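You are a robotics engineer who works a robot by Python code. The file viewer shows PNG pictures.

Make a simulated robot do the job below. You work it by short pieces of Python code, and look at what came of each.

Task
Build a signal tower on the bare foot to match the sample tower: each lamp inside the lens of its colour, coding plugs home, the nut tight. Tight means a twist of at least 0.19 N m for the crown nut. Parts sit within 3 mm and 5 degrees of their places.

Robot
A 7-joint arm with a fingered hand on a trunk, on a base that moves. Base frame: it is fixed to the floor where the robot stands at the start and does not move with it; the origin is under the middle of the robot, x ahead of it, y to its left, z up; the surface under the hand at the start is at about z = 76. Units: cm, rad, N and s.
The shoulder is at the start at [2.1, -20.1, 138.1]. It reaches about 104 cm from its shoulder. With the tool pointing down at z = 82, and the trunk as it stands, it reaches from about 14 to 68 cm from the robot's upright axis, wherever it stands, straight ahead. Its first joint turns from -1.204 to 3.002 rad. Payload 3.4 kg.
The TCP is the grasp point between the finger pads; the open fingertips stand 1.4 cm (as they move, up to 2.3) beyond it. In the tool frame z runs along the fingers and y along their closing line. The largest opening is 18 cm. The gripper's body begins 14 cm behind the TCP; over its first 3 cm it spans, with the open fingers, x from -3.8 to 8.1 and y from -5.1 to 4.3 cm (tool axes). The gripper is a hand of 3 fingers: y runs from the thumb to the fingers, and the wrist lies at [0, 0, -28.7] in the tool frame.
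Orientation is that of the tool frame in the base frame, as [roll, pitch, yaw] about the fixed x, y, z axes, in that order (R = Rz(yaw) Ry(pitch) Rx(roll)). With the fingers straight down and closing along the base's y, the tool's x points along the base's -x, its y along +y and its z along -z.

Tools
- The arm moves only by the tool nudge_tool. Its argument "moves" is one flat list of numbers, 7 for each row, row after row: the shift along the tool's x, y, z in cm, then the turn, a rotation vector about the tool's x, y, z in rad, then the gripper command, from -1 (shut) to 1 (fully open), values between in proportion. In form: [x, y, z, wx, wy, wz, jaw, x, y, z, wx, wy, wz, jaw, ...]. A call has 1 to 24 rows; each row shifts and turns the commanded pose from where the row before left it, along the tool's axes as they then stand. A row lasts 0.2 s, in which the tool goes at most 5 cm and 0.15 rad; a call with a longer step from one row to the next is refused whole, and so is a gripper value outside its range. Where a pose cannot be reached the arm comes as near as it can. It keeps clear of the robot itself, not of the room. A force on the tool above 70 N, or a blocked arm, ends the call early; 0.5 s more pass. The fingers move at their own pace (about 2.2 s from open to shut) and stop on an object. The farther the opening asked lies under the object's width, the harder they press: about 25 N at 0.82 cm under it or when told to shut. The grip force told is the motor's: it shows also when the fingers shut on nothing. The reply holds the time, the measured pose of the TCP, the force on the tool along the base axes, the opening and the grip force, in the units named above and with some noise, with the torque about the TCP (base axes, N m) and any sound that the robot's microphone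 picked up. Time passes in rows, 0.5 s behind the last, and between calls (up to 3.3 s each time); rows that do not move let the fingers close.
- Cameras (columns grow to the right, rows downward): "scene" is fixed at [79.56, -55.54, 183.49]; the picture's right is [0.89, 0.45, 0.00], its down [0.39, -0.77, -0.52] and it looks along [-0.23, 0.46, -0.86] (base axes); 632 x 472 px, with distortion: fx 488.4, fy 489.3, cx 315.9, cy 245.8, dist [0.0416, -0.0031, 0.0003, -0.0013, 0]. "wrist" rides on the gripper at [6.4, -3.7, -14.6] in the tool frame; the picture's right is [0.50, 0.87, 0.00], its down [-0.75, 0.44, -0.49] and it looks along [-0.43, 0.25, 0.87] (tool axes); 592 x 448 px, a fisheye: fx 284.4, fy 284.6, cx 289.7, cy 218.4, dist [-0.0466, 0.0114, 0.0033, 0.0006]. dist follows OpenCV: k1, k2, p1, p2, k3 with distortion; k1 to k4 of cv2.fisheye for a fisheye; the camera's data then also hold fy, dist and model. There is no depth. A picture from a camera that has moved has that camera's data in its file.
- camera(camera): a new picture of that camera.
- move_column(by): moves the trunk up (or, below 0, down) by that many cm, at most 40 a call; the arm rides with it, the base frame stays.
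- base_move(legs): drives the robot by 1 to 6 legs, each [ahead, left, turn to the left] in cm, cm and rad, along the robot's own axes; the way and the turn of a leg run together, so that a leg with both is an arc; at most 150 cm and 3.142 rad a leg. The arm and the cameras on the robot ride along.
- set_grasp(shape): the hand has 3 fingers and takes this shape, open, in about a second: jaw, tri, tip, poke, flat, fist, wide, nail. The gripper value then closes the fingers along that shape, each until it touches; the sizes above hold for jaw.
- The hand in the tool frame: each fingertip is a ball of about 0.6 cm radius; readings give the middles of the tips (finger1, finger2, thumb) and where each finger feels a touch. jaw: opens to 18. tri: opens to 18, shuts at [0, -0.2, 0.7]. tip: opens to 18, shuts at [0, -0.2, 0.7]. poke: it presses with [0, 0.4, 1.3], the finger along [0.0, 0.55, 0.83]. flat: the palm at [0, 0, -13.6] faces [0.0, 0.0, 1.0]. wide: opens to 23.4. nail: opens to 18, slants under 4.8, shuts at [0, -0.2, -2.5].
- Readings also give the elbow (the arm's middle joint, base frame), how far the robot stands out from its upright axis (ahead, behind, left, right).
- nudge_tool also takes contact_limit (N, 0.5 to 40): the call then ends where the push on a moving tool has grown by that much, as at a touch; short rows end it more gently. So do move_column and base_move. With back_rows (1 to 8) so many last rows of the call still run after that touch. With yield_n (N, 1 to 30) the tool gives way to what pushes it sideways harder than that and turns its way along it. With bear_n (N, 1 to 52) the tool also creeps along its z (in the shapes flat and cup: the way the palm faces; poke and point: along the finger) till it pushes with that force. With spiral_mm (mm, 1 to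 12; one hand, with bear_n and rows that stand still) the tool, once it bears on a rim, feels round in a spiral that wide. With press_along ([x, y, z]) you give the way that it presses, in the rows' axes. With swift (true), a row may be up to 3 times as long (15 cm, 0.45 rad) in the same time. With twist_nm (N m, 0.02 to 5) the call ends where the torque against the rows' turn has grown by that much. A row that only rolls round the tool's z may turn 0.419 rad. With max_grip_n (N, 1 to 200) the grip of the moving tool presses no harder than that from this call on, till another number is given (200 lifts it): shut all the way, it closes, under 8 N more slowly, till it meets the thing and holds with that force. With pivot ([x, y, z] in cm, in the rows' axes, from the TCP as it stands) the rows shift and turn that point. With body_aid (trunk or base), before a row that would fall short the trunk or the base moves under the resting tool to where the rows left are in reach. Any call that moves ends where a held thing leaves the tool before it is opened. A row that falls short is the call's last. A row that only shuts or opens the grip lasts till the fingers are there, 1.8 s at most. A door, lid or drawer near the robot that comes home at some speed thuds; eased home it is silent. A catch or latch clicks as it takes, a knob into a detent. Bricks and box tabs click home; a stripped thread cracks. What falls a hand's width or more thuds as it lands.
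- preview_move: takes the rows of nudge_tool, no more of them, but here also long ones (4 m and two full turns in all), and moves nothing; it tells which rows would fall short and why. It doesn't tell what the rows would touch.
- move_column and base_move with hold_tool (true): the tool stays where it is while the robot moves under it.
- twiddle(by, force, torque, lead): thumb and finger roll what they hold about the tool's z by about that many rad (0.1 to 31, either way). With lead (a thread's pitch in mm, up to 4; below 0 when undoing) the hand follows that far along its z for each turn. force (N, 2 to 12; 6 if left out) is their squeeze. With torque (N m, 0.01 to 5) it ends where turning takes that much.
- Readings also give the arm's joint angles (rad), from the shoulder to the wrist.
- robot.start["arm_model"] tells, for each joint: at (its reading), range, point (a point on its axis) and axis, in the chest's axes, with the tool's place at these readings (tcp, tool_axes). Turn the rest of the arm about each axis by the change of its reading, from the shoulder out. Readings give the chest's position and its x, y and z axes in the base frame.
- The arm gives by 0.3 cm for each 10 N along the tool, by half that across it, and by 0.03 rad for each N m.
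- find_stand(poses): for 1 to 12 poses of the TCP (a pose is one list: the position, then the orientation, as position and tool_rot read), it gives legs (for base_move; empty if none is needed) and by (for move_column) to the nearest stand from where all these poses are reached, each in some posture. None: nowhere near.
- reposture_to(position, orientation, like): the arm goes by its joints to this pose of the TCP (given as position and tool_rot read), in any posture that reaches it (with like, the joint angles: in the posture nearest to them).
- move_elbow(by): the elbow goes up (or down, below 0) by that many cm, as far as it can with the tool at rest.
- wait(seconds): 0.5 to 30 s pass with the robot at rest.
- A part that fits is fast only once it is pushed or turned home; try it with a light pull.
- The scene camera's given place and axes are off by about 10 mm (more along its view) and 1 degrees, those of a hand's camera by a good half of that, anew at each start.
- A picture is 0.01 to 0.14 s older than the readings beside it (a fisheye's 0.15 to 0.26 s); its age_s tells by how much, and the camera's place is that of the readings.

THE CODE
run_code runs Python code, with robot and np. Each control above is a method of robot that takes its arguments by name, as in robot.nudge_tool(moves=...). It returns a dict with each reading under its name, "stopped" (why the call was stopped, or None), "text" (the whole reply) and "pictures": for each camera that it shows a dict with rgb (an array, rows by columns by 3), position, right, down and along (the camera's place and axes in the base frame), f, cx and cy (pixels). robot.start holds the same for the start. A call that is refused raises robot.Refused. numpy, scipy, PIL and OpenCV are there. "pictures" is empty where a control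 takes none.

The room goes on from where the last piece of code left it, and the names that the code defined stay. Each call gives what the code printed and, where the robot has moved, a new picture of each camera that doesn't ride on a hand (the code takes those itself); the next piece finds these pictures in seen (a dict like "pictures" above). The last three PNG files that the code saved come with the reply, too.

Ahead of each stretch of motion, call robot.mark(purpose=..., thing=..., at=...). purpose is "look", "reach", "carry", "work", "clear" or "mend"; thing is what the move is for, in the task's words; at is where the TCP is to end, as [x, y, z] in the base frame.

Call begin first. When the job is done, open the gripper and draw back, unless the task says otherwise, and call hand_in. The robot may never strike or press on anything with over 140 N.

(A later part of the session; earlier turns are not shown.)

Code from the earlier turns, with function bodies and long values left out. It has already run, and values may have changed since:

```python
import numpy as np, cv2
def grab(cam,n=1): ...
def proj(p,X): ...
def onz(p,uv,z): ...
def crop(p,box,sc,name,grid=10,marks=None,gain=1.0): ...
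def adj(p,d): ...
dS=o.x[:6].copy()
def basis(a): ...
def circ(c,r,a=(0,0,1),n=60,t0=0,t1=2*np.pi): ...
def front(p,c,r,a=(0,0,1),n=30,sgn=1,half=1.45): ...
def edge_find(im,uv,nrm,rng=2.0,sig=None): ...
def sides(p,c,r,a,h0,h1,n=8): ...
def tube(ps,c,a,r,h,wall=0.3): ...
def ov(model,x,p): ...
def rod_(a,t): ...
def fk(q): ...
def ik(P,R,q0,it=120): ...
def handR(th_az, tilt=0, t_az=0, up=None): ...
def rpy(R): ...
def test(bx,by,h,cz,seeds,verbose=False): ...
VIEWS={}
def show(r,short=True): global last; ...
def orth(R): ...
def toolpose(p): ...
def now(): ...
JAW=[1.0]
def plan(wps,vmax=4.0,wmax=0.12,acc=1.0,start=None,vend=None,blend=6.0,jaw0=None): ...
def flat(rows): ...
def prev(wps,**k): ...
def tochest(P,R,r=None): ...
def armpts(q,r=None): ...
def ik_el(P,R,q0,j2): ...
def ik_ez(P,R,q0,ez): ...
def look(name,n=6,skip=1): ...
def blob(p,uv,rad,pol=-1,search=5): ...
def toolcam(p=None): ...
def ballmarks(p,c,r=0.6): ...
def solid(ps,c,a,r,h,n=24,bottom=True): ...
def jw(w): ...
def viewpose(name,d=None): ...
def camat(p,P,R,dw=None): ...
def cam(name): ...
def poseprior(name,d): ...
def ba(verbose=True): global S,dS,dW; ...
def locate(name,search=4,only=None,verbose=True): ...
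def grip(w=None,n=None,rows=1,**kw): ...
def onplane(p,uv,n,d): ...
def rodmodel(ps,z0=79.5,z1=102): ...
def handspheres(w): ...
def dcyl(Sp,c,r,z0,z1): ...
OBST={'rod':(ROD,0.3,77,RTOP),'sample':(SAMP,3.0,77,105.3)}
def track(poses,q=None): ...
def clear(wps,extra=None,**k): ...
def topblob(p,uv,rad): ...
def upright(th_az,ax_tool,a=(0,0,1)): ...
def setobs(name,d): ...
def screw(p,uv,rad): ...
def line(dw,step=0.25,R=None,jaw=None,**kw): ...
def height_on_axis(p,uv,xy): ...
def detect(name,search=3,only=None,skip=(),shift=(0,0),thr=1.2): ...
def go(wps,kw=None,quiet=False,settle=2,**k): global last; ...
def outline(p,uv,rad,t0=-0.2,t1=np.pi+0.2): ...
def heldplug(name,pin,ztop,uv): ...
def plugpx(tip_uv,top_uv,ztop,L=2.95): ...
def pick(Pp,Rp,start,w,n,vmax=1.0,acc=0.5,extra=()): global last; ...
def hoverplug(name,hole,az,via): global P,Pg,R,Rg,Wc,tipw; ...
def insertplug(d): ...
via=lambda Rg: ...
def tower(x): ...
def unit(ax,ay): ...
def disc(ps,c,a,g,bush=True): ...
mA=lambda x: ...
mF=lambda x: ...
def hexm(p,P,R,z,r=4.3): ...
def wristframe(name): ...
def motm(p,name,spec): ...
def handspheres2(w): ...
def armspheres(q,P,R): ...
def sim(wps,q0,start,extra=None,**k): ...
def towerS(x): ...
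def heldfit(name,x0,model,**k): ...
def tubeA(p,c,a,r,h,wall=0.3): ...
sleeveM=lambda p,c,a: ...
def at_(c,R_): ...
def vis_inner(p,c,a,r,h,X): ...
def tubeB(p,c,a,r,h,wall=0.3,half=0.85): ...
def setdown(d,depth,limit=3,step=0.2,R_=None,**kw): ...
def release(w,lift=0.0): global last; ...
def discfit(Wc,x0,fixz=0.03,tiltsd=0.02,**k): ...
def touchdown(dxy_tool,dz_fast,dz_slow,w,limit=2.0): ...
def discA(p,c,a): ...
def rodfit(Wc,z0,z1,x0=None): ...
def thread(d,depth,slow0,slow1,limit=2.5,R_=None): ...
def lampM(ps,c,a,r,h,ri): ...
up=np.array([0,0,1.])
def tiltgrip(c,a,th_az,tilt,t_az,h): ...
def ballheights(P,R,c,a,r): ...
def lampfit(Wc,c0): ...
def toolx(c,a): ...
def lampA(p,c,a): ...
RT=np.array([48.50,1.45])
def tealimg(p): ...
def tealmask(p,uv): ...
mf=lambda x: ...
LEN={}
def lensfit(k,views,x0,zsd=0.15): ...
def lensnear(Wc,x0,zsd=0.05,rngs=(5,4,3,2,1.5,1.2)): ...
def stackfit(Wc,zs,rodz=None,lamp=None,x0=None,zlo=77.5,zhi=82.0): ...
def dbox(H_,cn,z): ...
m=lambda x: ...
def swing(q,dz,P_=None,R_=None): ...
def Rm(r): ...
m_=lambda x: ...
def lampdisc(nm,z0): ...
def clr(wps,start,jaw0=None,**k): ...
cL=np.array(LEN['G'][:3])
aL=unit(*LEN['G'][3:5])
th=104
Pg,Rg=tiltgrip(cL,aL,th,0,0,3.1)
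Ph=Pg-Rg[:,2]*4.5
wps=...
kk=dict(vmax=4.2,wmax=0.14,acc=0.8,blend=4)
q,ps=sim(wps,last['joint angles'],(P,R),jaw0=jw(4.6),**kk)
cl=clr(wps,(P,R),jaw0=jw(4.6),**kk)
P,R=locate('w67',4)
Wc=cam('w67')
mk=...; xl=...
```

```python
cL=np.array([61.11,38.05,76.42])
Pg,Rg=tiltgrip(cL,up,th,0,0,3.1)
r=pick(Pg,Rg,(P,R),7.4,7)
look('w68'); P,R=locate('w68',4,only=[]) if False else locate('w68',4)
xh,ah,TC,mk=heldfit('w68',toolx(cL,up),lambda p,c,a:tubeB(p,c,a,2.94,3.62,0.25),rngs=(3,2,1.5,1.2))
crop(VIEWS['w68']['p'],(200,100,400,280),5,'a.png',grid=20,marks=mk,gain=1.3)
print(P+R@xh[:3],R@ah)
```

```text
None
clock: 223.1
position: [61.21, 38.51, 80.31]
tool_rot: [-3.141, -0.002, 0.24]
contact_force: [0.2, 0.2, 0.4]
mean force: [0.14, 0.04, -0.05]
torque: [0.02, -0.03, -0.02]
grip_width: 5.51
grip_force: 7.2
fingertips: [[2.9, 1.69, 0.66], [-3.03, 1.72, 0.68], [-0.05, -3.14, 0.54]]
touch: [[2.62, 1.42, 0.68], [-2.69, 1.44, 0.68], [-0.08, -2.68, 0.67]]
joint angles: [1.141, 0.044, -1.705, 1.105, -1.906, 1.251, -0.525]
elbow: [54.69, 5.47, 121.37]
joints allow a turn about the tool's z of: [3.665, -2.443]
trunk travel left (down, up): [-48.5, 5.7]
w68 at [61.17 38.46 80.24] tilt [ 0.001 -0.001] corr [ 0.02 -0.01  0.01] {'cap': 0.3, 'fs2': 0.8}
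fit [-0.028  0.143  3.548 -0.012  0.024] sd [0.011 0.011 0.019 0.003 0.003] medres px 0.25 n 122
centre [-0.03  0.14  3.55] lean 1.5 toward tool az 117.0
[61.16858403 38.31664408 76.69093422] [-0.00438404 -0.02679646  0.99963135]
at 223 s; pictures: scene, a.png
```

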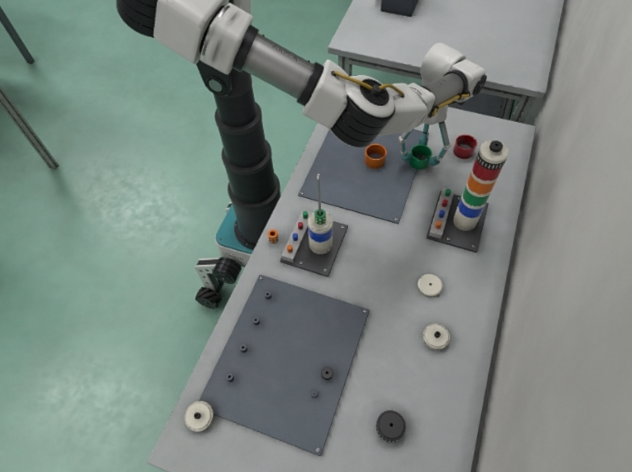

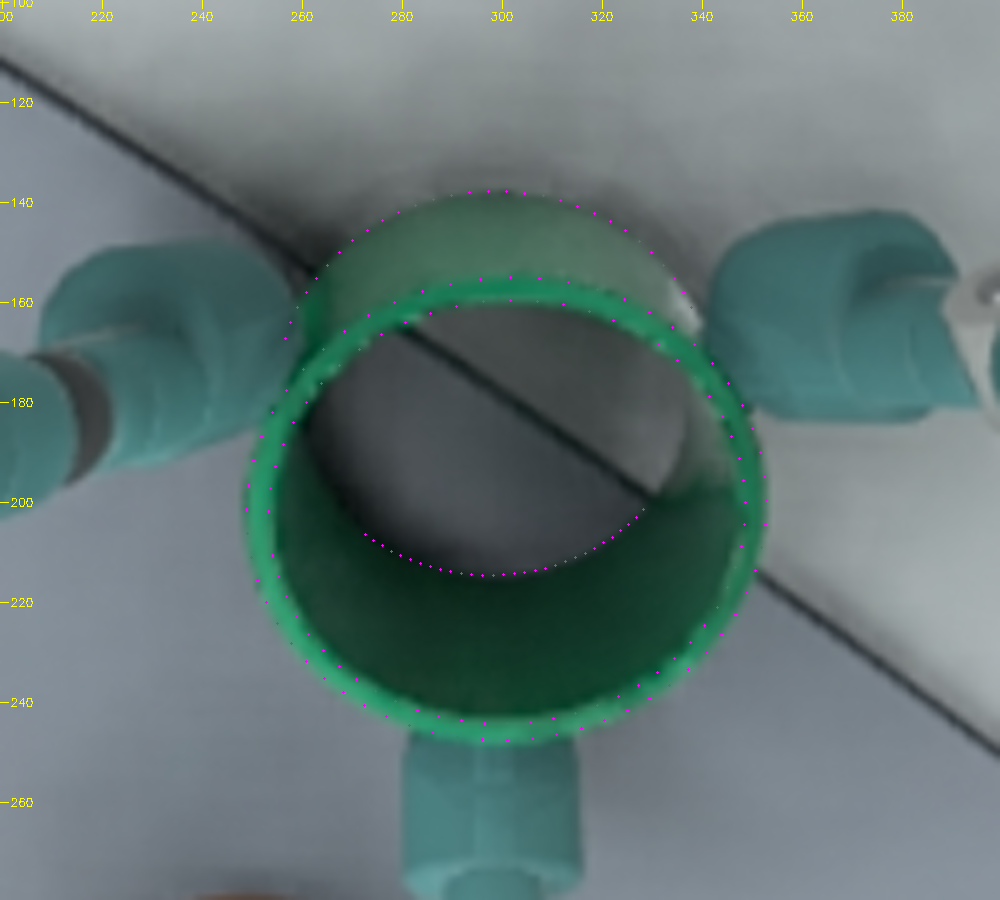

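```python
HC=np.array([-0.05,0.13,3.72]); Ru=handR(104)
wps=[(P+np.array([0,0,6]),None,None),(at_([54,18,104],Ru),Ru,None),(at_([49.5,5,107.3],Ru),Ru,None),(at_([RT[0],RT[1],106.8],Ru),Ru,None),(at_([RT[0],RT[1],103],Ru),Ru,None)]
kk=dict(vmax=4.2,wmax=0.14,acc=0.9,vend=0.8,blend=4)
q,ps=sim(wps,last['joint angles'],(P,R),jaw0=jw(5.6),**kk)
rows,poses=plan(wps,start=(P,R),**kk); print([((Pp+Rp@HC).round(1).tolist()) for Pp,Rp in poses][-8:])
prev(wps,start=(P,R),**kk)
```

```text
19 rows {'hand-rod': (2.7, 18), 'hand-table': (3.7, 0)} q [ 1.47  1.24 -1.54  2.36 -1.64  1.54 -0.56] margin [1.4 0.5 0.9 0.2 1.  0.4 2.4] elbow [ 41. -33. 137.] err 0.0
[[52.7, 14.2, 105.0], [51.4, 10.5, 105.9], [50.2, 7.1, 106.8], [49.3, 4.2, 107.1], [48.7, 2.0, 106.5], [48.5, 1.5, 105.1], [48.5, 1.5, 103.8], [48.5, 1.5, 103.0]]
19 rows: every row is in reach
fingertips at the last pose, as now bent (base frame): [[51.6, 0.8, 106.1], [45.8, -0.7, 106.1], [47.6, 4.7, 106.2]]
at 223 s; pictures: scene
```

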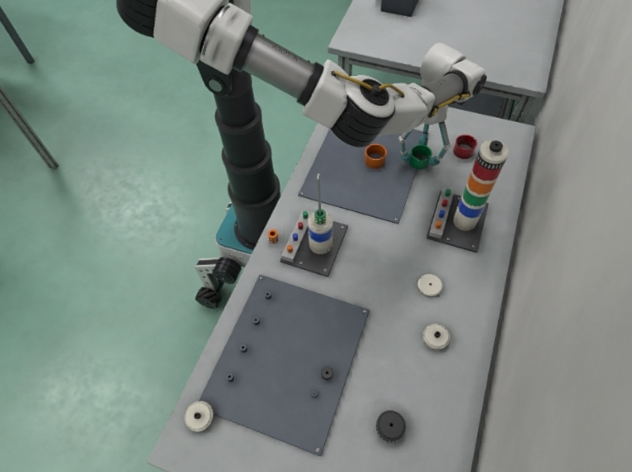

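```python
robot.mark(purpose='carry',thing='green lens',at=[float(v) for v in at_([RT[0],RT[1],87.4],Ru)])
wps=wps[:3]+[(at_([RT[0],RT[1],106.4],Ru),Ru,None)]
r=go(wps,start=(P,R),quiet=True,**kk)
look('w69',3); P,R=locate('w69',4)
tb=lambda p,c,a:tubeB(p,c,a,2.94,3.62,0.25)
xh,ah,TC,mk=heldfit('w69',xh,tb,rngs=(3,2,1.5,1.2))
c=P+R@xh[:3]; print(c,R@ah)
assert np.linalg.norm(c[:2]-RT)<1.0 and abs(xh[2]-3.6)<0.3
r=go([(at_([RT[0],RT[1],102],Ru),Ru,None),(at_([RT[0],RT[1],88.8],Ru),Ru,None)],start=(P,R),vmax=2.0,acc=0.6,vend=0.4,blend=2)
look('w70'); P,R=locate('w70',4); Wc=cam('w70')
xh,ah,TC,mk=heldfit('w70',xh,tb,rngs=(3,2,1.5,1.2))
xs,mk1=stackfit(Wc,[76.75,82.5,86.2],zlo=None)
crop(VIEWS['w70']['p'],(200,80,400,280),5,'a.png',grid=20,marks=mk+mk1,gain=1.3)
print(P+R@xh[:3],R@ah,P+R@HC)
```

```text
20 rows -> [48.34, 1.78, 110.29] F [0.6, -0.4, 0.3] w 5.44 elbow [41.99, -32.91, 137.71] [1.503, 1.201, -1.466, 2.375, -1.564, 1.621, -0.496]
w69 at [ 48.34   1.9  110.25] tilt [-0.002  0.001] corr [0.28 0.18 0.06] {'nut': 0.1, 'laO': 1.0, 'm1a': 0.3, 'm1b': 0.4, 'm2a': 0.6, 'fs2': 0.6, 'fs3': 0.2}
fit [-0.034  0.194  3.588 -0.007  0.014] sd [0.009 0.008 0.016 0.002 0.002] medres px 0.19 n 144
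centre [-0.03  0.19  3.59] lean 0.9 toward tool az 116.0
[ 48.36132064   1.69509158 106.66261598] [-0.0056095  -0.01432553  0.99988168]
15 rows; stopped None
clock: 230.3
position: [48.6, 1.24, 92.46]
tool_rot: [3.139, -0.002, 0.242]
contact_force: [0.3, 0.4, 0.6]
mean force: [0.03, 0.06, 0.08]
torque: [0.01, 0.0, -0.01]
grip_width: 5.44
grip_force: 7.3
fingertips: [[2.92, 1.8, 0.71], [-2.96, 1.76, 0.68], [-0.03, -3.14, 0.69]]
touch: [[2.58, 1.65, 0.77], [-2.65, 1.54, 0.7], [-0.01, -2.66, 0.73]]
joint angles: [1.244, 1.152, -1.714, 2.251, -1.969, 1.325, -0.51]
elbow: [42.32, -31.86, 131.39]
joints allow a turn about the tool's z of: [3.665, -2.443]
trunk travel left (down, up): [-48.5, 5.7]
w70 at [48.5   1.35 92.53] tilt [-0.001  0.003] corr [ 0.1  -0.05  0.12] {'p1': 0.2, 'p2': 0.0, 'p3': 0.0, 'nut': 0.2, 'laO': 0.3, 'm1a': 0.1, 'fs2': 0.4, 'fs3': 0.1}
fit [-0.025  0.205  3.568 -0.007  0.015] sd [0.01  0.009 0.019 0.002 0.002] medres px 0.2 n 129
centre [-0.03  0.2   3.57] lean 0.9 toward tool az 117.0
fit [48.555  1.449] sd [0.009 0.009] medres px 0.31 n 106
[48.52766918  1.1297913  88.96207713] [-0.00421236 -0.01244191  0.99991376] [48.48565456  1.19593601 88.80939152]
at 230 s; pictures: scene, a.png
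```

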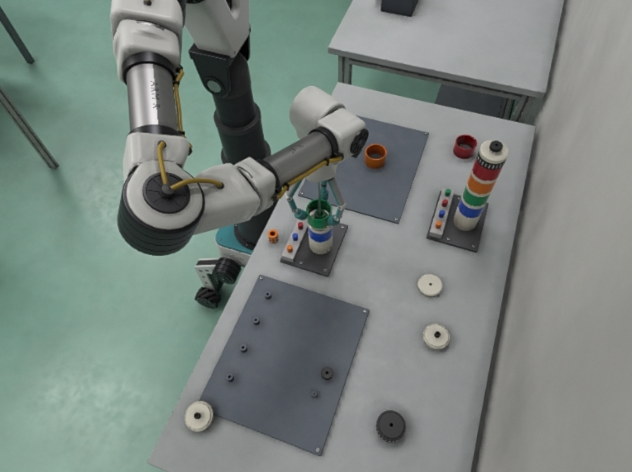

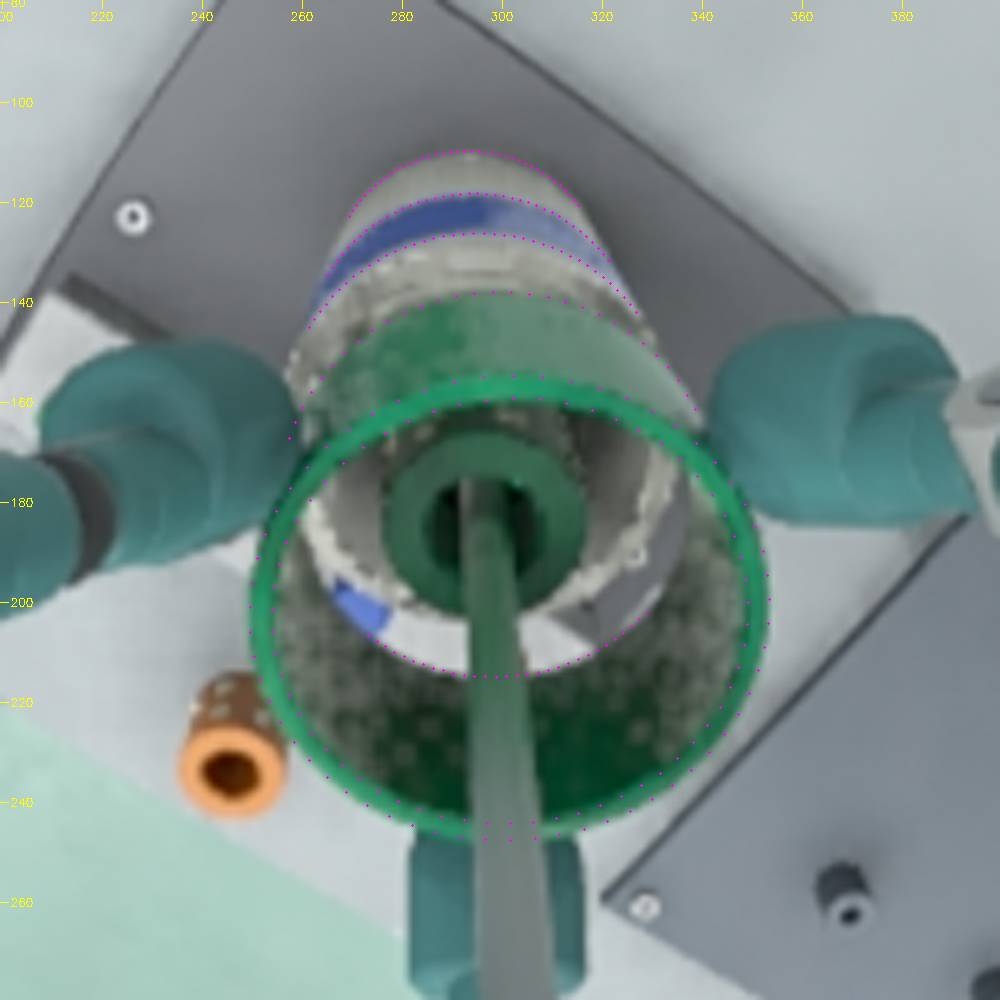

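```python
r=setdown([0.03,0.32],2.0,limit=3,step=0.18)
look('w71'); P,R=locate('w71',4); Wc=cam('w71')
xh2,ah2,TC,mk=heldfit('w71',xh,tb,rngs=(3,2,1.5,1.2))
xs,mk1=stackfit(Wc,[76.75,82.5,86.2],zlo=None)
crop(VIEWS['w71']['p'],(200,80,400,280),5,'a.png',grid=20,marks=mk+mk1,gain=1.3)
print(P+R@xh2[:3],R@ah2)
```

```text
clock: 233.1
position: [48.58, 1.6, 90.99]
tool_rot: [3.139, -0.002, 0.242]
contact_force: [-0.5, 0.3, 1.2]
torque: [0.02, 0.0, 0.0]
grip_width: 5.44
grip_force: 7.3
fingertips: [[2.93, 1.71, 0.67], [-2.96, 1.76, 0.68], [-0.03, -3.14, 0.69]]
touch: [[2.58, 1.64, 0.63], [-2.63, 1.6, 0.64], [0.04, -2.71, 0.68]]
joint angles: [1.216, 1.129, -1.721, 2.227, -1.997, 1.306, -0.503]
elbow: [43.08, -31.33, 130.86]
joints allow a turn about the tool's z of: [3.665, -2.618]
trunk travel left (down, up): [-48.5, 5.8]
stopped in row 11: the force on the tool changed by as much as was asked; the commanded pose now lies on the row's line, as far along as the tool got
w71 at [48.55  1.68 90.95] tilt [-0.001  0.002] corr [0.02 0.1  0.1 ] {'p1': 0.1, 'p2': 0.2, 'p3': 0.1, 'nut': 0.1, 'laO': 0.3, 'm1a': 0.3, 'm1b': 0.6, 'fs2': 0.3, 'fs3': 0.1}
fit [ 0.005  0.226  3.509 -0.015  0.003] sd [0.011 0.012 0.019 0.003 0.003] medres px 0.28 n 117
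centre [0.   0.23 3.51] lean 0.9 toward tool az 169.0
fit [48.531  1.456] sd [0.009 0.008] medres px 0.34 n 105
[48.61382864  1.4561216  87.44633988] [-0.01440334 -0.00405122  0.99988804]
at 233 s; pictures: scene, a.png
```

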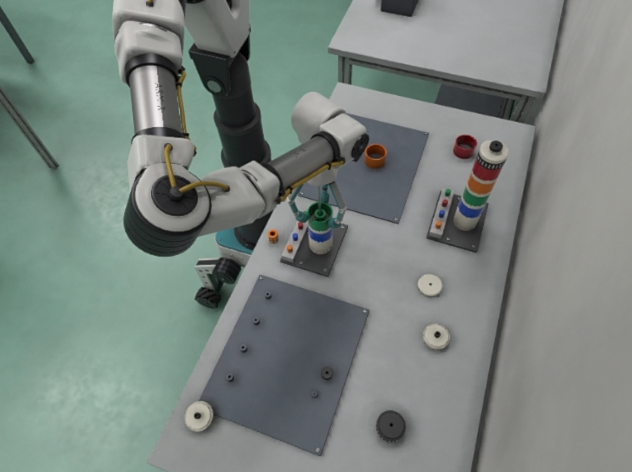

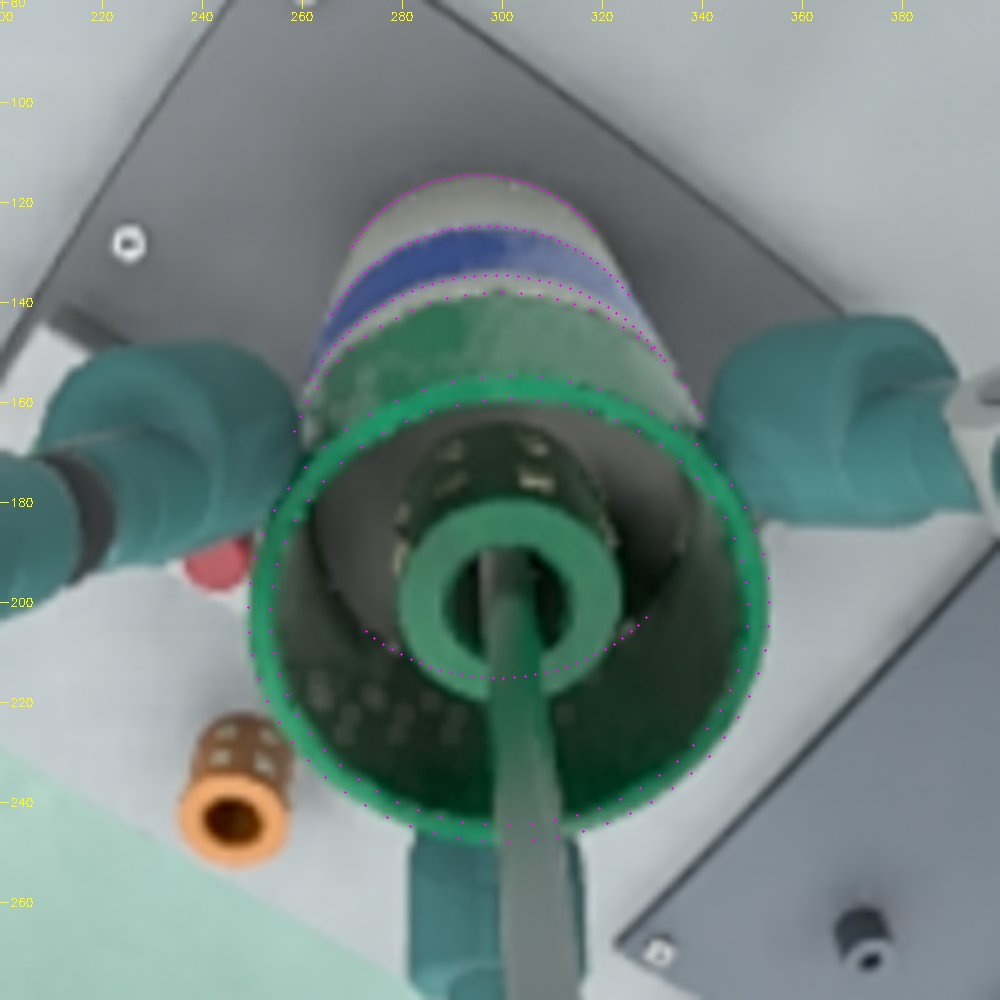

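```python
OBST['stack']=(OBST['stack'][0],2.95,77,91.05)
GCd=np.array([0,0.03,0.])
cD=np.array([83.15,-9.14,77.25]); th=96; Rd=handR(th); Ph=cD+up*(1.88+3.2)-Rd@GCd
wps=[(P+np.array([0,0,3.2]),None,None),(P+np.array([8,-2.3,3.6]),None,jw(7)),(np.array([80,-8.5,88]),Rd,jw(3)),(Ph,Rd,jw(2.6))]
kk=dict(vmax=4.2,wmax=0.14,acc=0.8,blend=3)
q,ps=sim(wps,last['joint angles'],(P,R),jaw0=jw(7.4),**kk); sim([(cD+up*1.88,Rd,None)],q,ps,jaw0=jw(2.3))
cl=clr(wps,(P,R),jaw0=jw(7.4),**kk); print(cl[:8])
prev(wps,start=(P,R),**kk)
```

```text
16 rows {'hand-rod': (0.7, 0), 'hand-stack': (0.5, 0), 'hand-lamp': (2.1, 0), 'hand-wall': (4.5, 15), 'hand-table': (4.9, 15)} q [ 1.17  0.71 -1.6   0.77 -1.57  1.15 -1.47] margin [1.7 1.1 0.8 0.3 0.9 0.7 1.5] elbow [ 52. -19. 126.] err 0.0
3 rows {'hand-wall': (4.5, 0), 'hand-table': (1.7, 2)} q [ 1.12  0.66 -1.59  0.67 -1.56  1.11 -1.52] margin [1.8 1.1 1.  0.6 1.3 0.9 1.5] elbow [ 52. -17. 124.] err 0.0
[(0.7, 0.5, 2.1), (2.2, 1.2, 2.7), (2.6, 1.9, 3.1), (2.9, 2.2, 3.5), (4.9, 3.9, 5.5), (7.8, 6.6, 8.3), (11.3, 10.0, 11.7), (15.0, 13.7, 15.3)]
16 rows: every row is in reach
fingertips at the last pose, as now bent (base frame): [[86.3, -10.3, 81.8], [80.5, -11.1, 81.7], [82.9, -5.9, 81.7]]
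at 233 s; pictures: scene
```

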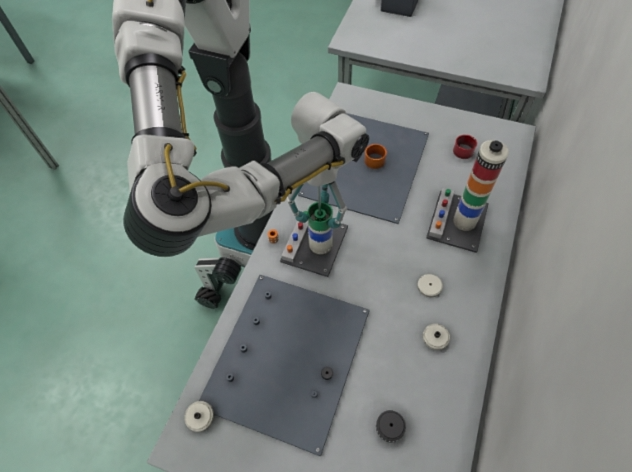

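```python
robot.mark(purpose='clear',thing='green lens',at=[float(v) for v in wps[1][0]])
release(7.4)
robot.mark(purpose='reach',thing='third disc',at=[float(v) for v in cD+up*1.88])
r=go(wps,start=(P,R),**kk)
look('w72'); P,R=locate('w72',4); Wc=cam('w72')
xd,mk=discfit(Wc,[*cD,0,0],fixz=0.06,tiltsd=0.01,rngs=(5,4,3,2,1.5,1.2))
crop(VIEWS['w72']['p'],(190,70,410,290),4,'a.png',grid=20,marks=mk,gain=1.1)
print(R.T@(xd[:3]+unit(*xd[3:5])*0.35-P),R.T@unit(*xd[3:5]))
Sp=grab('scene',8); Sc=adj(Sp,dS)
crop(Sp,(285,175,355,270),10,'b.png',grid=20,marks=[proj(Sc,circ([*RT,91.0],2.94,up,50)),proj(Sc,front(Sc,np.array([*RT,87.35]),2.94,up,30)),proj(Sc,front(Sc,np.array([*RT,86.2]),2.94,up,30))],gain=1.2);
```

```text
released 7.37 [-0.6, -0.4, -0.4] [48.54, 1.55, 90.97] None None
18 rows; stopped None
clock: 238.1
position: [83.19, -8.92, 82.47]
tool_rot: [-3.137, -0.002, 0.113]
contact_force: [0.4, 0.2, 1.0]
mean force: [0.84, 0.38, -0.35]
torque: [0.01, 0.02, -0.02]
grip_width: 2.58
grip_force: 0.1
fingertips: [[1.71, 1.02, 0.76], [-1.77, 1.0, 0.77], [-0.06, -1.89, 0.62]]
joint angles: [1.162, 0.728, -1.564, 0.824, -1.616, 1.162, -1.436]
elbow: [51.94, -19.45, 125.99]
joints allow a turn about the tool's z of: [4.363, -1.396]
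trunk travel left (down, up): [-48.5, 5.8]
w72 at [83.03 -8.81 82.69] tilt [-0.001 -0.005] corr [-0.15  0.07  0.28] {'nut': 0.1, 'cap': 0.2, 'm2b': 0.4}
fit [83.148 -9.078 77.271 -0.001  0.009] sd [0.011 0.011 0.035 0.005 0.006] medres px 0.21 n 83
[0.08091904 0.29765185 5.06980237] [ 0.00053533 -0.01318281 -0.99991292]
at 238 s; pictures: scene, a.png, b.png
```

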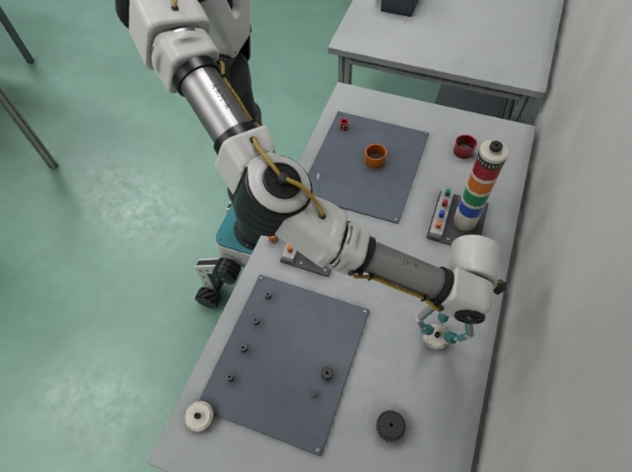

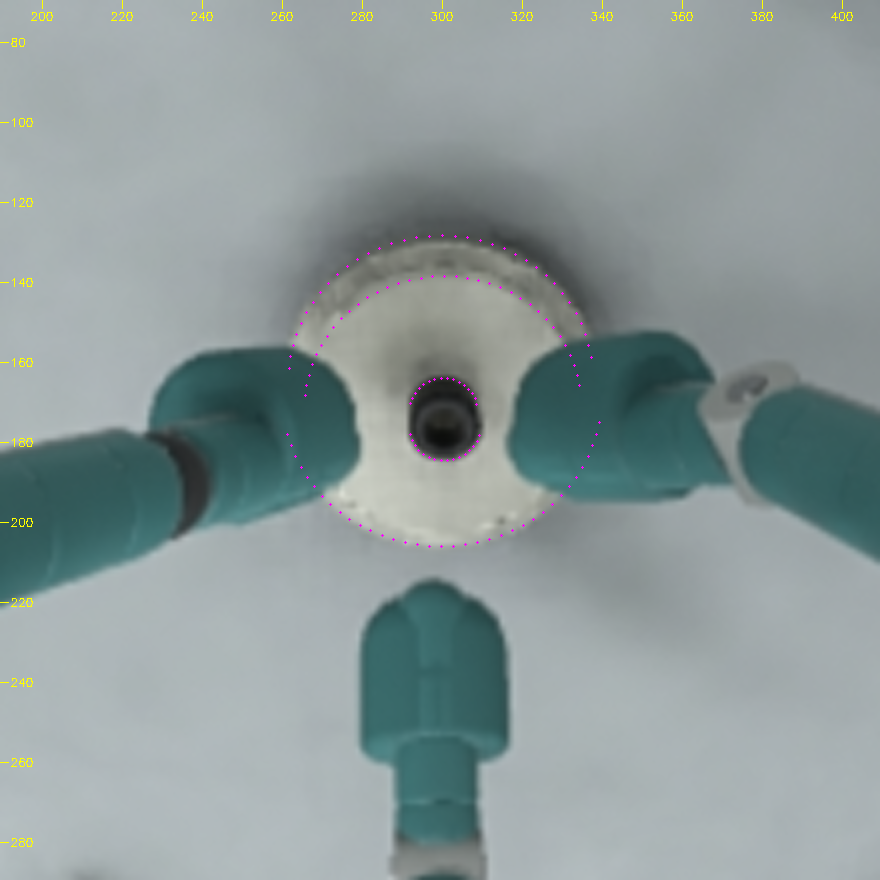

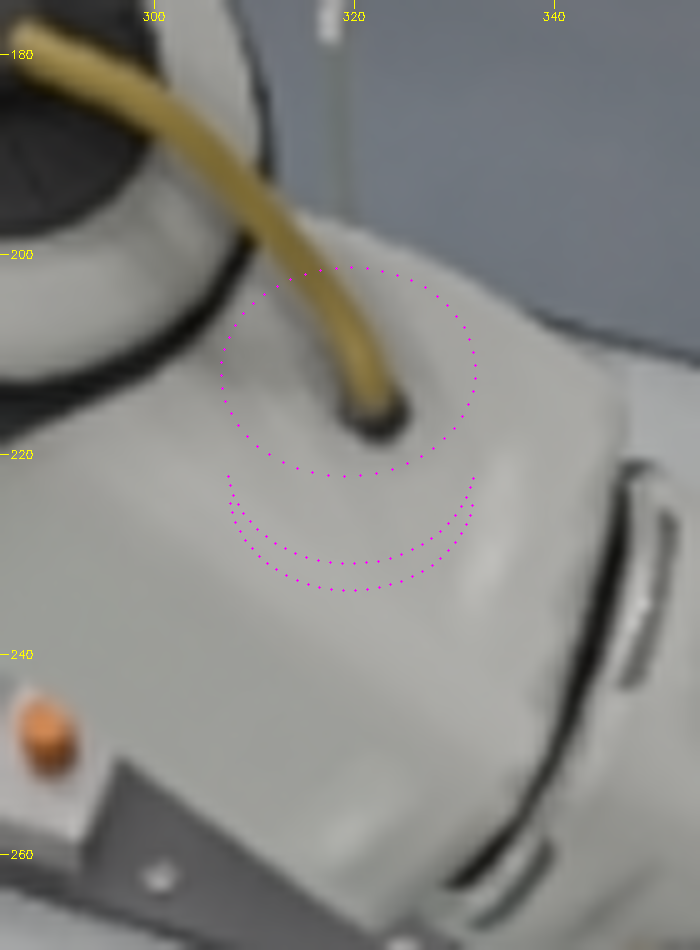

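```python
r=touchdown([0.12,0.245],2.8,1.2,2.3)
look('w73'); P,R=locate('w73',4)
xh,ah,TC,mk=heldfit('w73',[0,0.05,1.9,0,0],discA,rngs=(3,2.5,2,1.5,1.2),prior=lambda x:np.r_[(x[2]-1.88)/0.05,x[3:5]/0.02])
crop(VIEWS['w73']['p'],(240,120,370,250),7,'a.png',grid=20,marks=mk,gain=1.1);
```

```text
clock: 241.1
position: [83.48, -9.2, 79.28]
tool_rot: [-3.137, -0.002, 0.113]
contact_force: [-0.7, -0.2, 1.0]
torque: [0.04, -0.01, 0.01]
grip_width: 2.39
grip_force: 0.0
fingertips: [[1.53, 0.82, 0.69], [-1.53, 0.99, 0.69], [-0.01, -1.83, 0.67]]
joint angles: [1.115, 0.672, -1.555, 0.709, -1.602, 1.119, -1.499]
elbow: [52.25, -17.98, 123.81]
joints allow a turn about the tool's z of: [4.538, -1.396]
trunk travel left (down, up): [-48.5, 5.7]
stopped in row 12: the force on the tool changed by as much as was asked; the commanded pose now lies on the row's line, as far along as the tool got
w73 at [83.42 -9.07 79.26] tilt [-0.001 -0.004] corr [ 0.1   0.14 -0.02] {'nut': 0.2, 'cap': 0.1}
fit [-0.291  0.107  2.45   0.059 -0.057] sd [0.013 0.011 0.036 0.007 0.007] medres px 0.16 n 56
centre [-0.29  0.11  2.45] lean 4.7 toward tool az -44.0
at 241 s; pictures: scene, a.png
```

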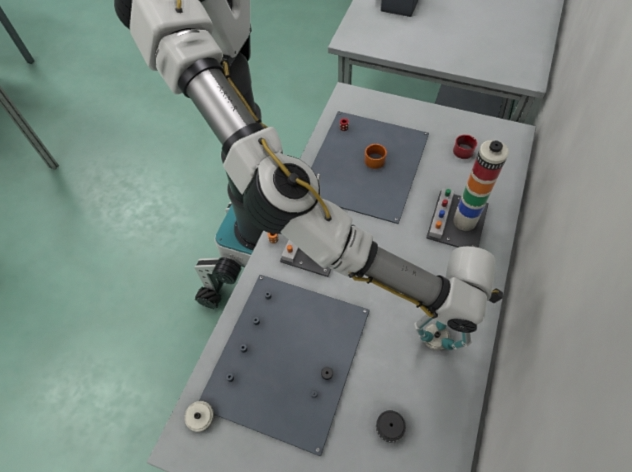

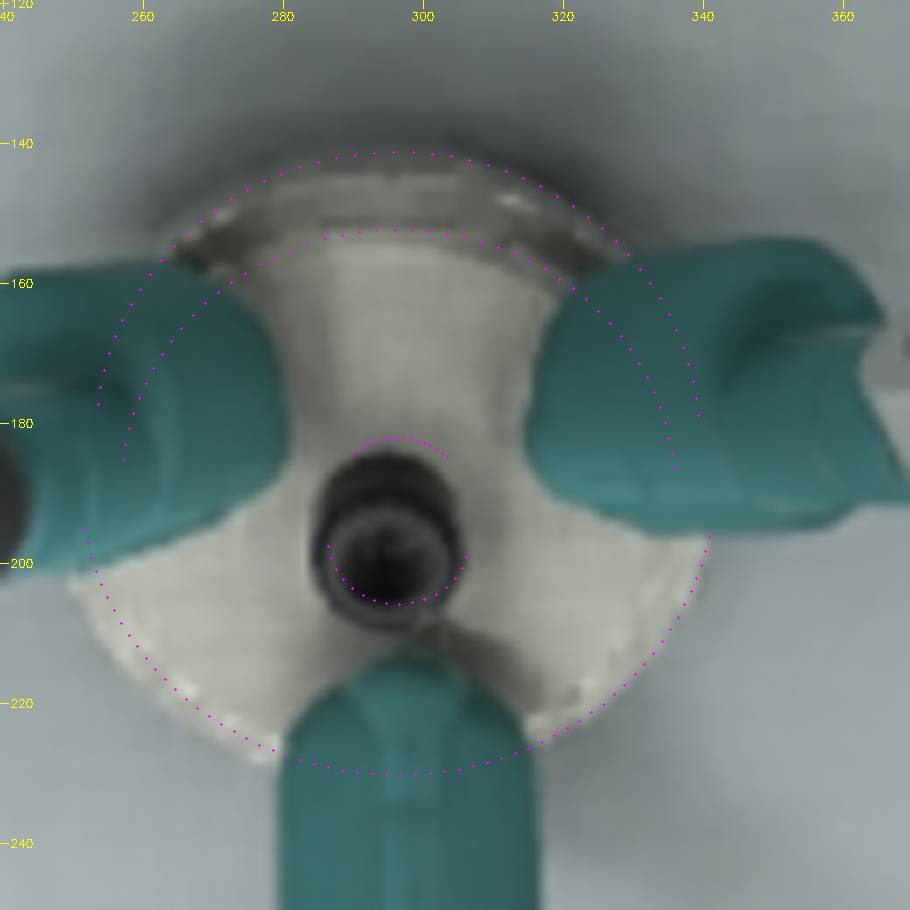

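```python
xh,ah,TC,mk=heldfit('w73',[-0.27,0.0,1.9,0,0],discA,rngs=(2,1.5,1.2),prior=lambda x:np.r_[(x[2]-1.92)/0.05,x[3:5]/0.01])
print(onz(TC,(295,199.5),xh[2]-1.3))
assert abs(xh[2]-1.92)<0.2
dd=xh[:2]-GCd[:2]; print(dd)
rows=[[dd[0],dd[1],0,0,0,0,jw(2.3)],[0,0,0.03,0,0,0,jw(2.3)],[0,0,0,0,0,0,-1]]
r=robot.nudge_tool(moves=flat(rows),max_grip_n=10); JAW[0]=-1; show(r)
look('w74'); P,R=locate('w74',4)
xh,ah,TC,mk=heldfit('w74',[0,0.08,1.9,0,0],discA,rngs=(2.5,2,1.5,1.2),prior=lambda x:np.r_[(x[2]-1.9)/0.05,x[3:5]/0.02])
crop(VIEWS['w74']['p'],(240,120,370,250),7,'a.png',grid=20,marks=mk,gain=1.1);
```

```text
fit [-0.238 -0.08   1.858 -0.012 -0.001] sd [0.01  0.008 0.026 0.005 0.005] medres px 0.18 n 87
centre [-0.24 -0.08  1.86] lean 0.7 toward tool az -176.0
[[-0.1953283  -0.09355179  0.55803162]]
[-0.23845666 -0.10972549]
clock: 242.5
position: [83.23, -9.07, 79.3]
tool_rot: [-3.137, -0.003, 0.113]
contact_force: [0.0, 0.3, 3.9]
torque: [0.01, -0.01, 0.0]
grip_width: 0.74
grip_force: 7.5
fingertips: [[0.99, 0.61, 0.73], [-0.95, 0.56, 0.75], [-0.06, -1.15, 0.92]]
touch: [[0.65, 0.58, 1.14], [-0.55, 0.32, 0.79], [0.07, -0.89, 1.21]]
joint angles: [1.114, 0.681, -1.555, 0.73, -1.604, 1.117, -1.489]
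elbow: [51.75, -18.49, 123.73]
joints allow a turn about the tool's z of: [4.363, -1.396]
trunk travel left (down, up): [-48.5, 5.7]
w74 at [83.12 -8.99 79.26] tilt [-0.001 -0.004] corr [ 0.03 -0.1  -0.02] {'nut': 0.2, 'cap': 0.1}
fit [ 0.044  0.036  1.857 -0.017  0.009] sd [0.011 0.01  0.032 0.006 0.005] medres px 0.12 n 52
centre [0.04 0.04 1.86] lean 1.1 toward tool az 153.0
at 243 s; pictures: scene, a.png
```

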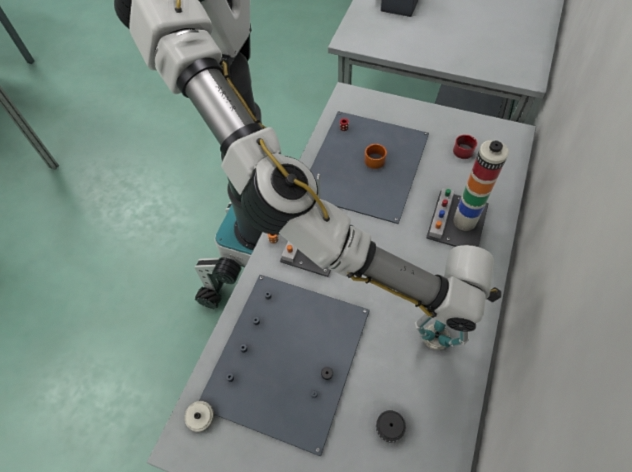

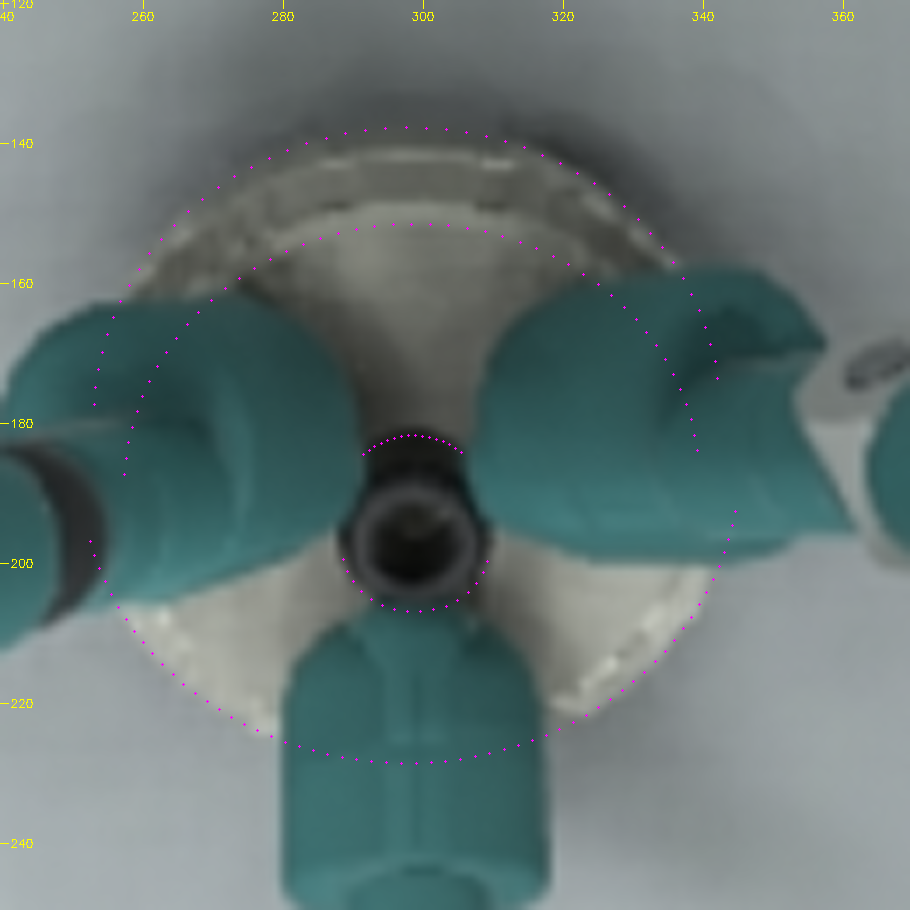

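```python
HC=xh[:3]+np.array([0,0,1.4]); Ru=handR(90)
wps=[(P+np.array([-0.5,0,6]),None,None),(at_([64,-3.5,104],Ru),Ru,None),(at_([53,0.2,107.3],Ru),Ru,None),(at_([RT[0],RT[1],106.7],Ru),Ru,None),(at_([RT[0],RT[1],105.6],Ru),Ru,None)]
kk=dict(vmax=4.0,wmax=0.14,acc=0.8,vend=0.4,blend=4)
sim(wps,last['joint angles'],(P,R),jaw0=jw(1),**kk)
robot.mark(purpose='carry',thing='third disc',at=[float(v) for v in at_([RT[0],RT[1],90.7],Ru)])
r=go(wps,start=(P,R),**kk)
look('w75'); P,R=locate('w75',4); Wc=cam('w75')
xh,ah,TC,mk=heldfit('w75',xh,discA,rngs=(2.5,2,1.5,1.2),prior=lambda x:np.r_[(x[2]-1.88)/0.05,x[3:5]/0.05])
crop(VIEWS['w75']['p'],(220,60,380,250),5,'a.png',grid=20,marks=mk+[proj(Wc,[[RT[0],RT[1],z] for z in (104.4,100,95,91)]),proj(Wc,circ([*RT,91.0],2.94,up,50))],gain=1.1)
HC=xh[:3]-ah*1.4
print(P+R@HC,R@ah)
```

```text
19 rows {'hand-rod': (3.0, 18), 'hand-wall': (4.7, 0), 'hand-table': (2.5, 0)} q [ 1.5   1.24 -1.5   2.36 -1.59  1.59 -0.3 ] margin [1.4 1.1 1.  0.1 1.2 0.4 1.5] elbow [ 41. -33. 137.] err 0.0
21 rows; stopped None
clock: 247.0
position: [48.48, 1.62, 108.64]
tool_rot: [3.138, 0.004, -0.005]
contact_force: [-0.7, 0.8, 0.0]
mean force: [-0.06, -0.3, -0.11]
torque: [0.01, -0.04, 0.05]
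grip_width: 1.08
grip_force: 10.1
fingertips: [[0.91, 0.59, 0.68], [-0.88, 0.42, 0.7], [-0.05, -0.89, 0.56]]
touch: [[0.53, 0.38, 0.72], [-0.62, 0.24, 0.67], [-0.02, -0.59, 0.7]]
joint angles: [1.51, 1.196, -1.497, 2.363, -1.58, 1.606, -0.258]
elbow: [42.32, -32.64, 136.72]
joints allow a turn about the tool's z of: [3.142, -2.618]
trunk travel left (down, up): [-48.5, 5.7]
w75 at [ 48.48   1.59 108.73] tilt [0.003 0.005] corr [ 0.06 -0.2  -0.  ] {'nut': 0.2, 'buz': 0.1, 'm1b': 0.7, 'm2a': 0.2, 'fs2': 0.3, 'fs3': 0.2}
fit [ 0.036  0.03   1.748 -0.025  0.037] sd [0.011 0.009 0.033 0.007 0.008] medres px 0.16 n 68
centre [0.04 0.03 1.75] lean 2.5 toward tool az 124.0
[ 48.54381772   1.5992532  105.58022581] [-0.02161416 -0.03144365  0.99927187]
at 247 s; pictures: scene, a.png
```

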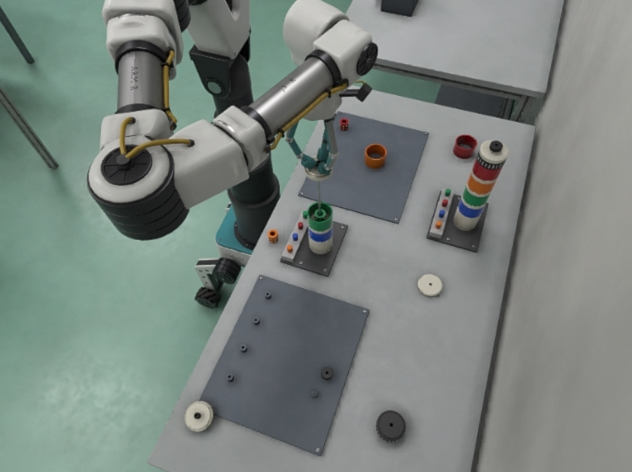

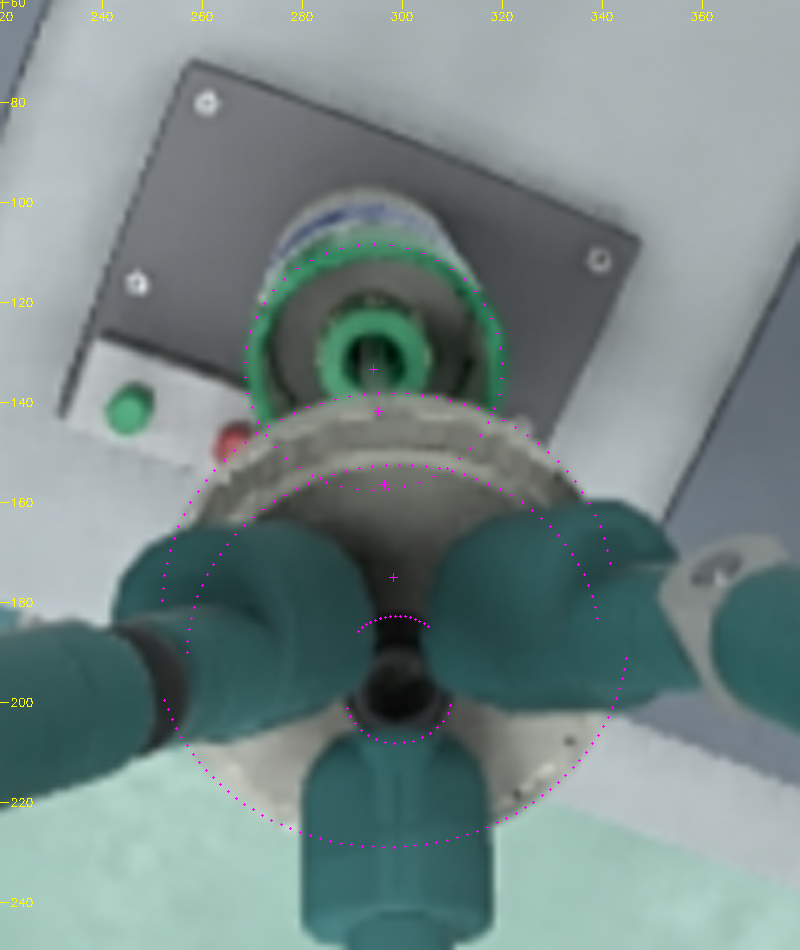

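```python
r=thread([-0.01,-0.14],4.3,0.5,1.7)
look('w76'); P,R=locate('w76',4); Wc=cam('w76')
xh2,ah2,TC,mk=heldfit('w76',xh,discA,rngs=(2.5,2,1.5,1.2),prior=lambda x:np.r_[(x[2]-1.85)/0.05,x[3:5]/0.05])
crop(VIEWS['w76']['p'],(235,100,375,260),6,'a.png',grid=20,marks=mk+[proj(Wc,[[RT[0],RT[1],104.4]])],gain=1.3)
print(P+R@(xh2[:3]-ah2*1.4),R@ah2)
```

```text
clock: 250.3
position: [48.52, 1.35, 104.23]
tool_rot: [3.138, 0.002, -0.005]
contact_force: [-0.1, 0.7, 0.1]
torque: [0.0, 0.02, 0.01]
grip_width: 1.12
grip_force: 9.9
fingertips: [[0.92, 0.5, 0.68], [-0.88, 0.49, 0.61], [0.03, -0.98, 0.71]]
touch: [[0.54, 0.35, 0.69], [-0.49, 0.33, 0.63], [0.01, -0.65, 0.7]]
joint angles: [1.421, 1.204, -1.545, 2.358, -1.695, 1.536, -0.269]
elbow: [42.0, -32.87, 135.03]
joints allow a turn about the tool's z of: [3.316, -2.618]
trunk travel left (down, up): [-48.5, 5.7]
w76 at [ 48.43   1.43 104.47] tilt [0.003 0.005] corr [ 0.03 -0.06  0.3 ] {'nut': 0.2, 'buz': 0.0, 'm1a': 0.2, 'm1b': 0.5, 'm2a': 0.9, 'fs2': 0.2, 'fs3': 0.5}
fit [ 0.049  0.023  1.751 -0.029  0.022] sd [0.009 0.009 0.032 0.006 0.006] medres px 0.09 n 66
centre [0.05 0.02 1.75] lean 2.1 toward tool az 143.0
[ 48.51003271   1.42030864 101.31819679] [-0.02660455 -0.01720866  0.99949792]
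at 250 s; pictures: scene, a.png
```

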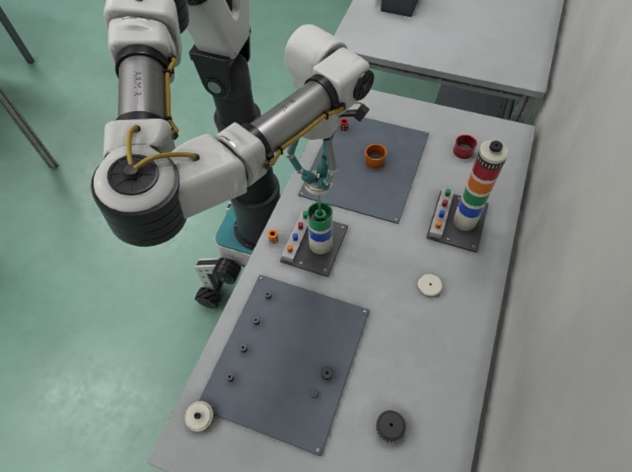

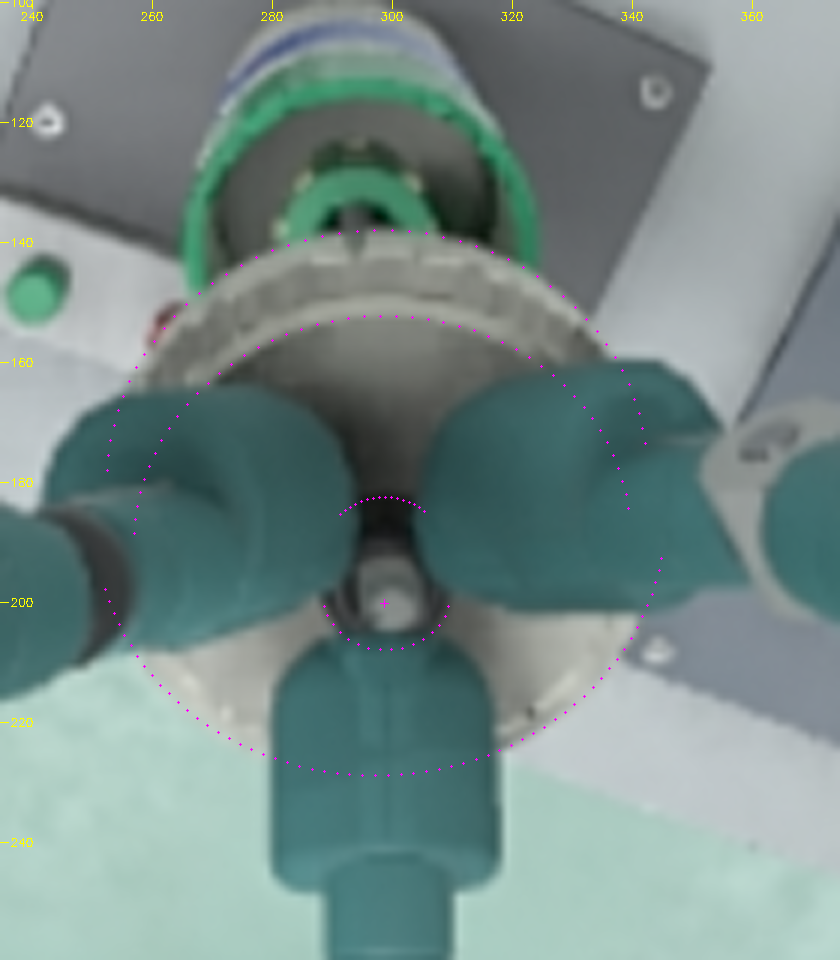

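```python
def slide(dfast,dslow,limit=4,dxy=(0,0),fast=0.65,slow=0.18,**kw):
    n=int(np.ceil(dfast/fast)); j=JAW[0]
    rows=[[*(R.T@np.array([dxy[0]/n,dxy[1]/n,-dfast/n])),0,0,0,j]]*n+[[*(R.T@np.array([0,0,-slow])),0,0,0,j]]*int(np.ceil(dslow/slow))
    assert len(rows)<=24,len(rows)
    r=robot.nudge_tool(moves=flat(rows),contact_limit=limit,**kw); show(r); return r
r=slide(9.3,1.6)
look('w77'); P,R=locate('w77',4); Wc=cam('w77')
xh2,ah2,TC,mk=heldfit('w77',xh,discA,rngs=(2.5,2,1.5,1.2),prior=lambda x:np.r_[(x[2]-1.85)/0.05,x[3:5]/0.05])
xs,mk1=stackfit(Wc,[76.75,82.5,86.2,87.35,91.0],zlo=None)
crop(VIEWS['w77']['p'],(225,80,375,250),6,'a.png',grid=20,marks=mk+mk1,gain=1.3)
print(P+R@xh2[:3],R@ah2)
```

```text
clock: 256.2
position: [48.53, 1.36, 94.07]
tool_rot: [3.14, 0.004, -0.005]
contact_force: [-0.5, -0.1, 0.5]
torque: [0.09, -0.03, -0.01]
grip_width: 0.99
grip_force: 10.0
fingertips: [[0.92, 0.5, 0.68], [-0.83, 0.45, 0.67], [0.03, -0.98, 0.71]]
touch: [[0.59, 0.31, 0.71], [-0.5, 0.23, 0.57], [0.04, -0.84, 0.93]]
joint angles: [1.225, 1.161, -1.653, 2.264, -1.941, 1.367, -0.274]
elbow: [42.34, -32.23, 131.58]
joints allow a turn about the tool's z of: [3.316, -2.793]
trunk travel left (down, up): [-48.6, 5.6]
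stopped in row 23: the force on the tool changed by as much as was asked; the commanded pose now lies on the row's line, as far along as the tool got
w77 at [48.6   1.39 94.02] tilt [0.004 0.003] corr [0.05 0.02 0.03] {'p1': 0.2, 'nut': 0.3, 'laO': 0.4, 'm1a': 0.5, 'm1b': 0.5, 'm2a': 1.2, 'fs2': 0.2, 'fs3': 0.1}
fit [ 0.04  -0.023  1.81  -0.029  0.026] sd [0.011 0.008 0.032 0.006 0.007] medres px 0.19 n 70
centre [ 0.04 -0.02  1.81] lean 2.3 toward tool az 138.0
fit [48.635  1.41 ] sd [0.006 0.007] medres px 0.28 n 160
[48.63261608  1.40575999 92.21231906] [-0.02546261 -0.02286133  0.99941437]
at 256 s; pictures: scene, a.png
```

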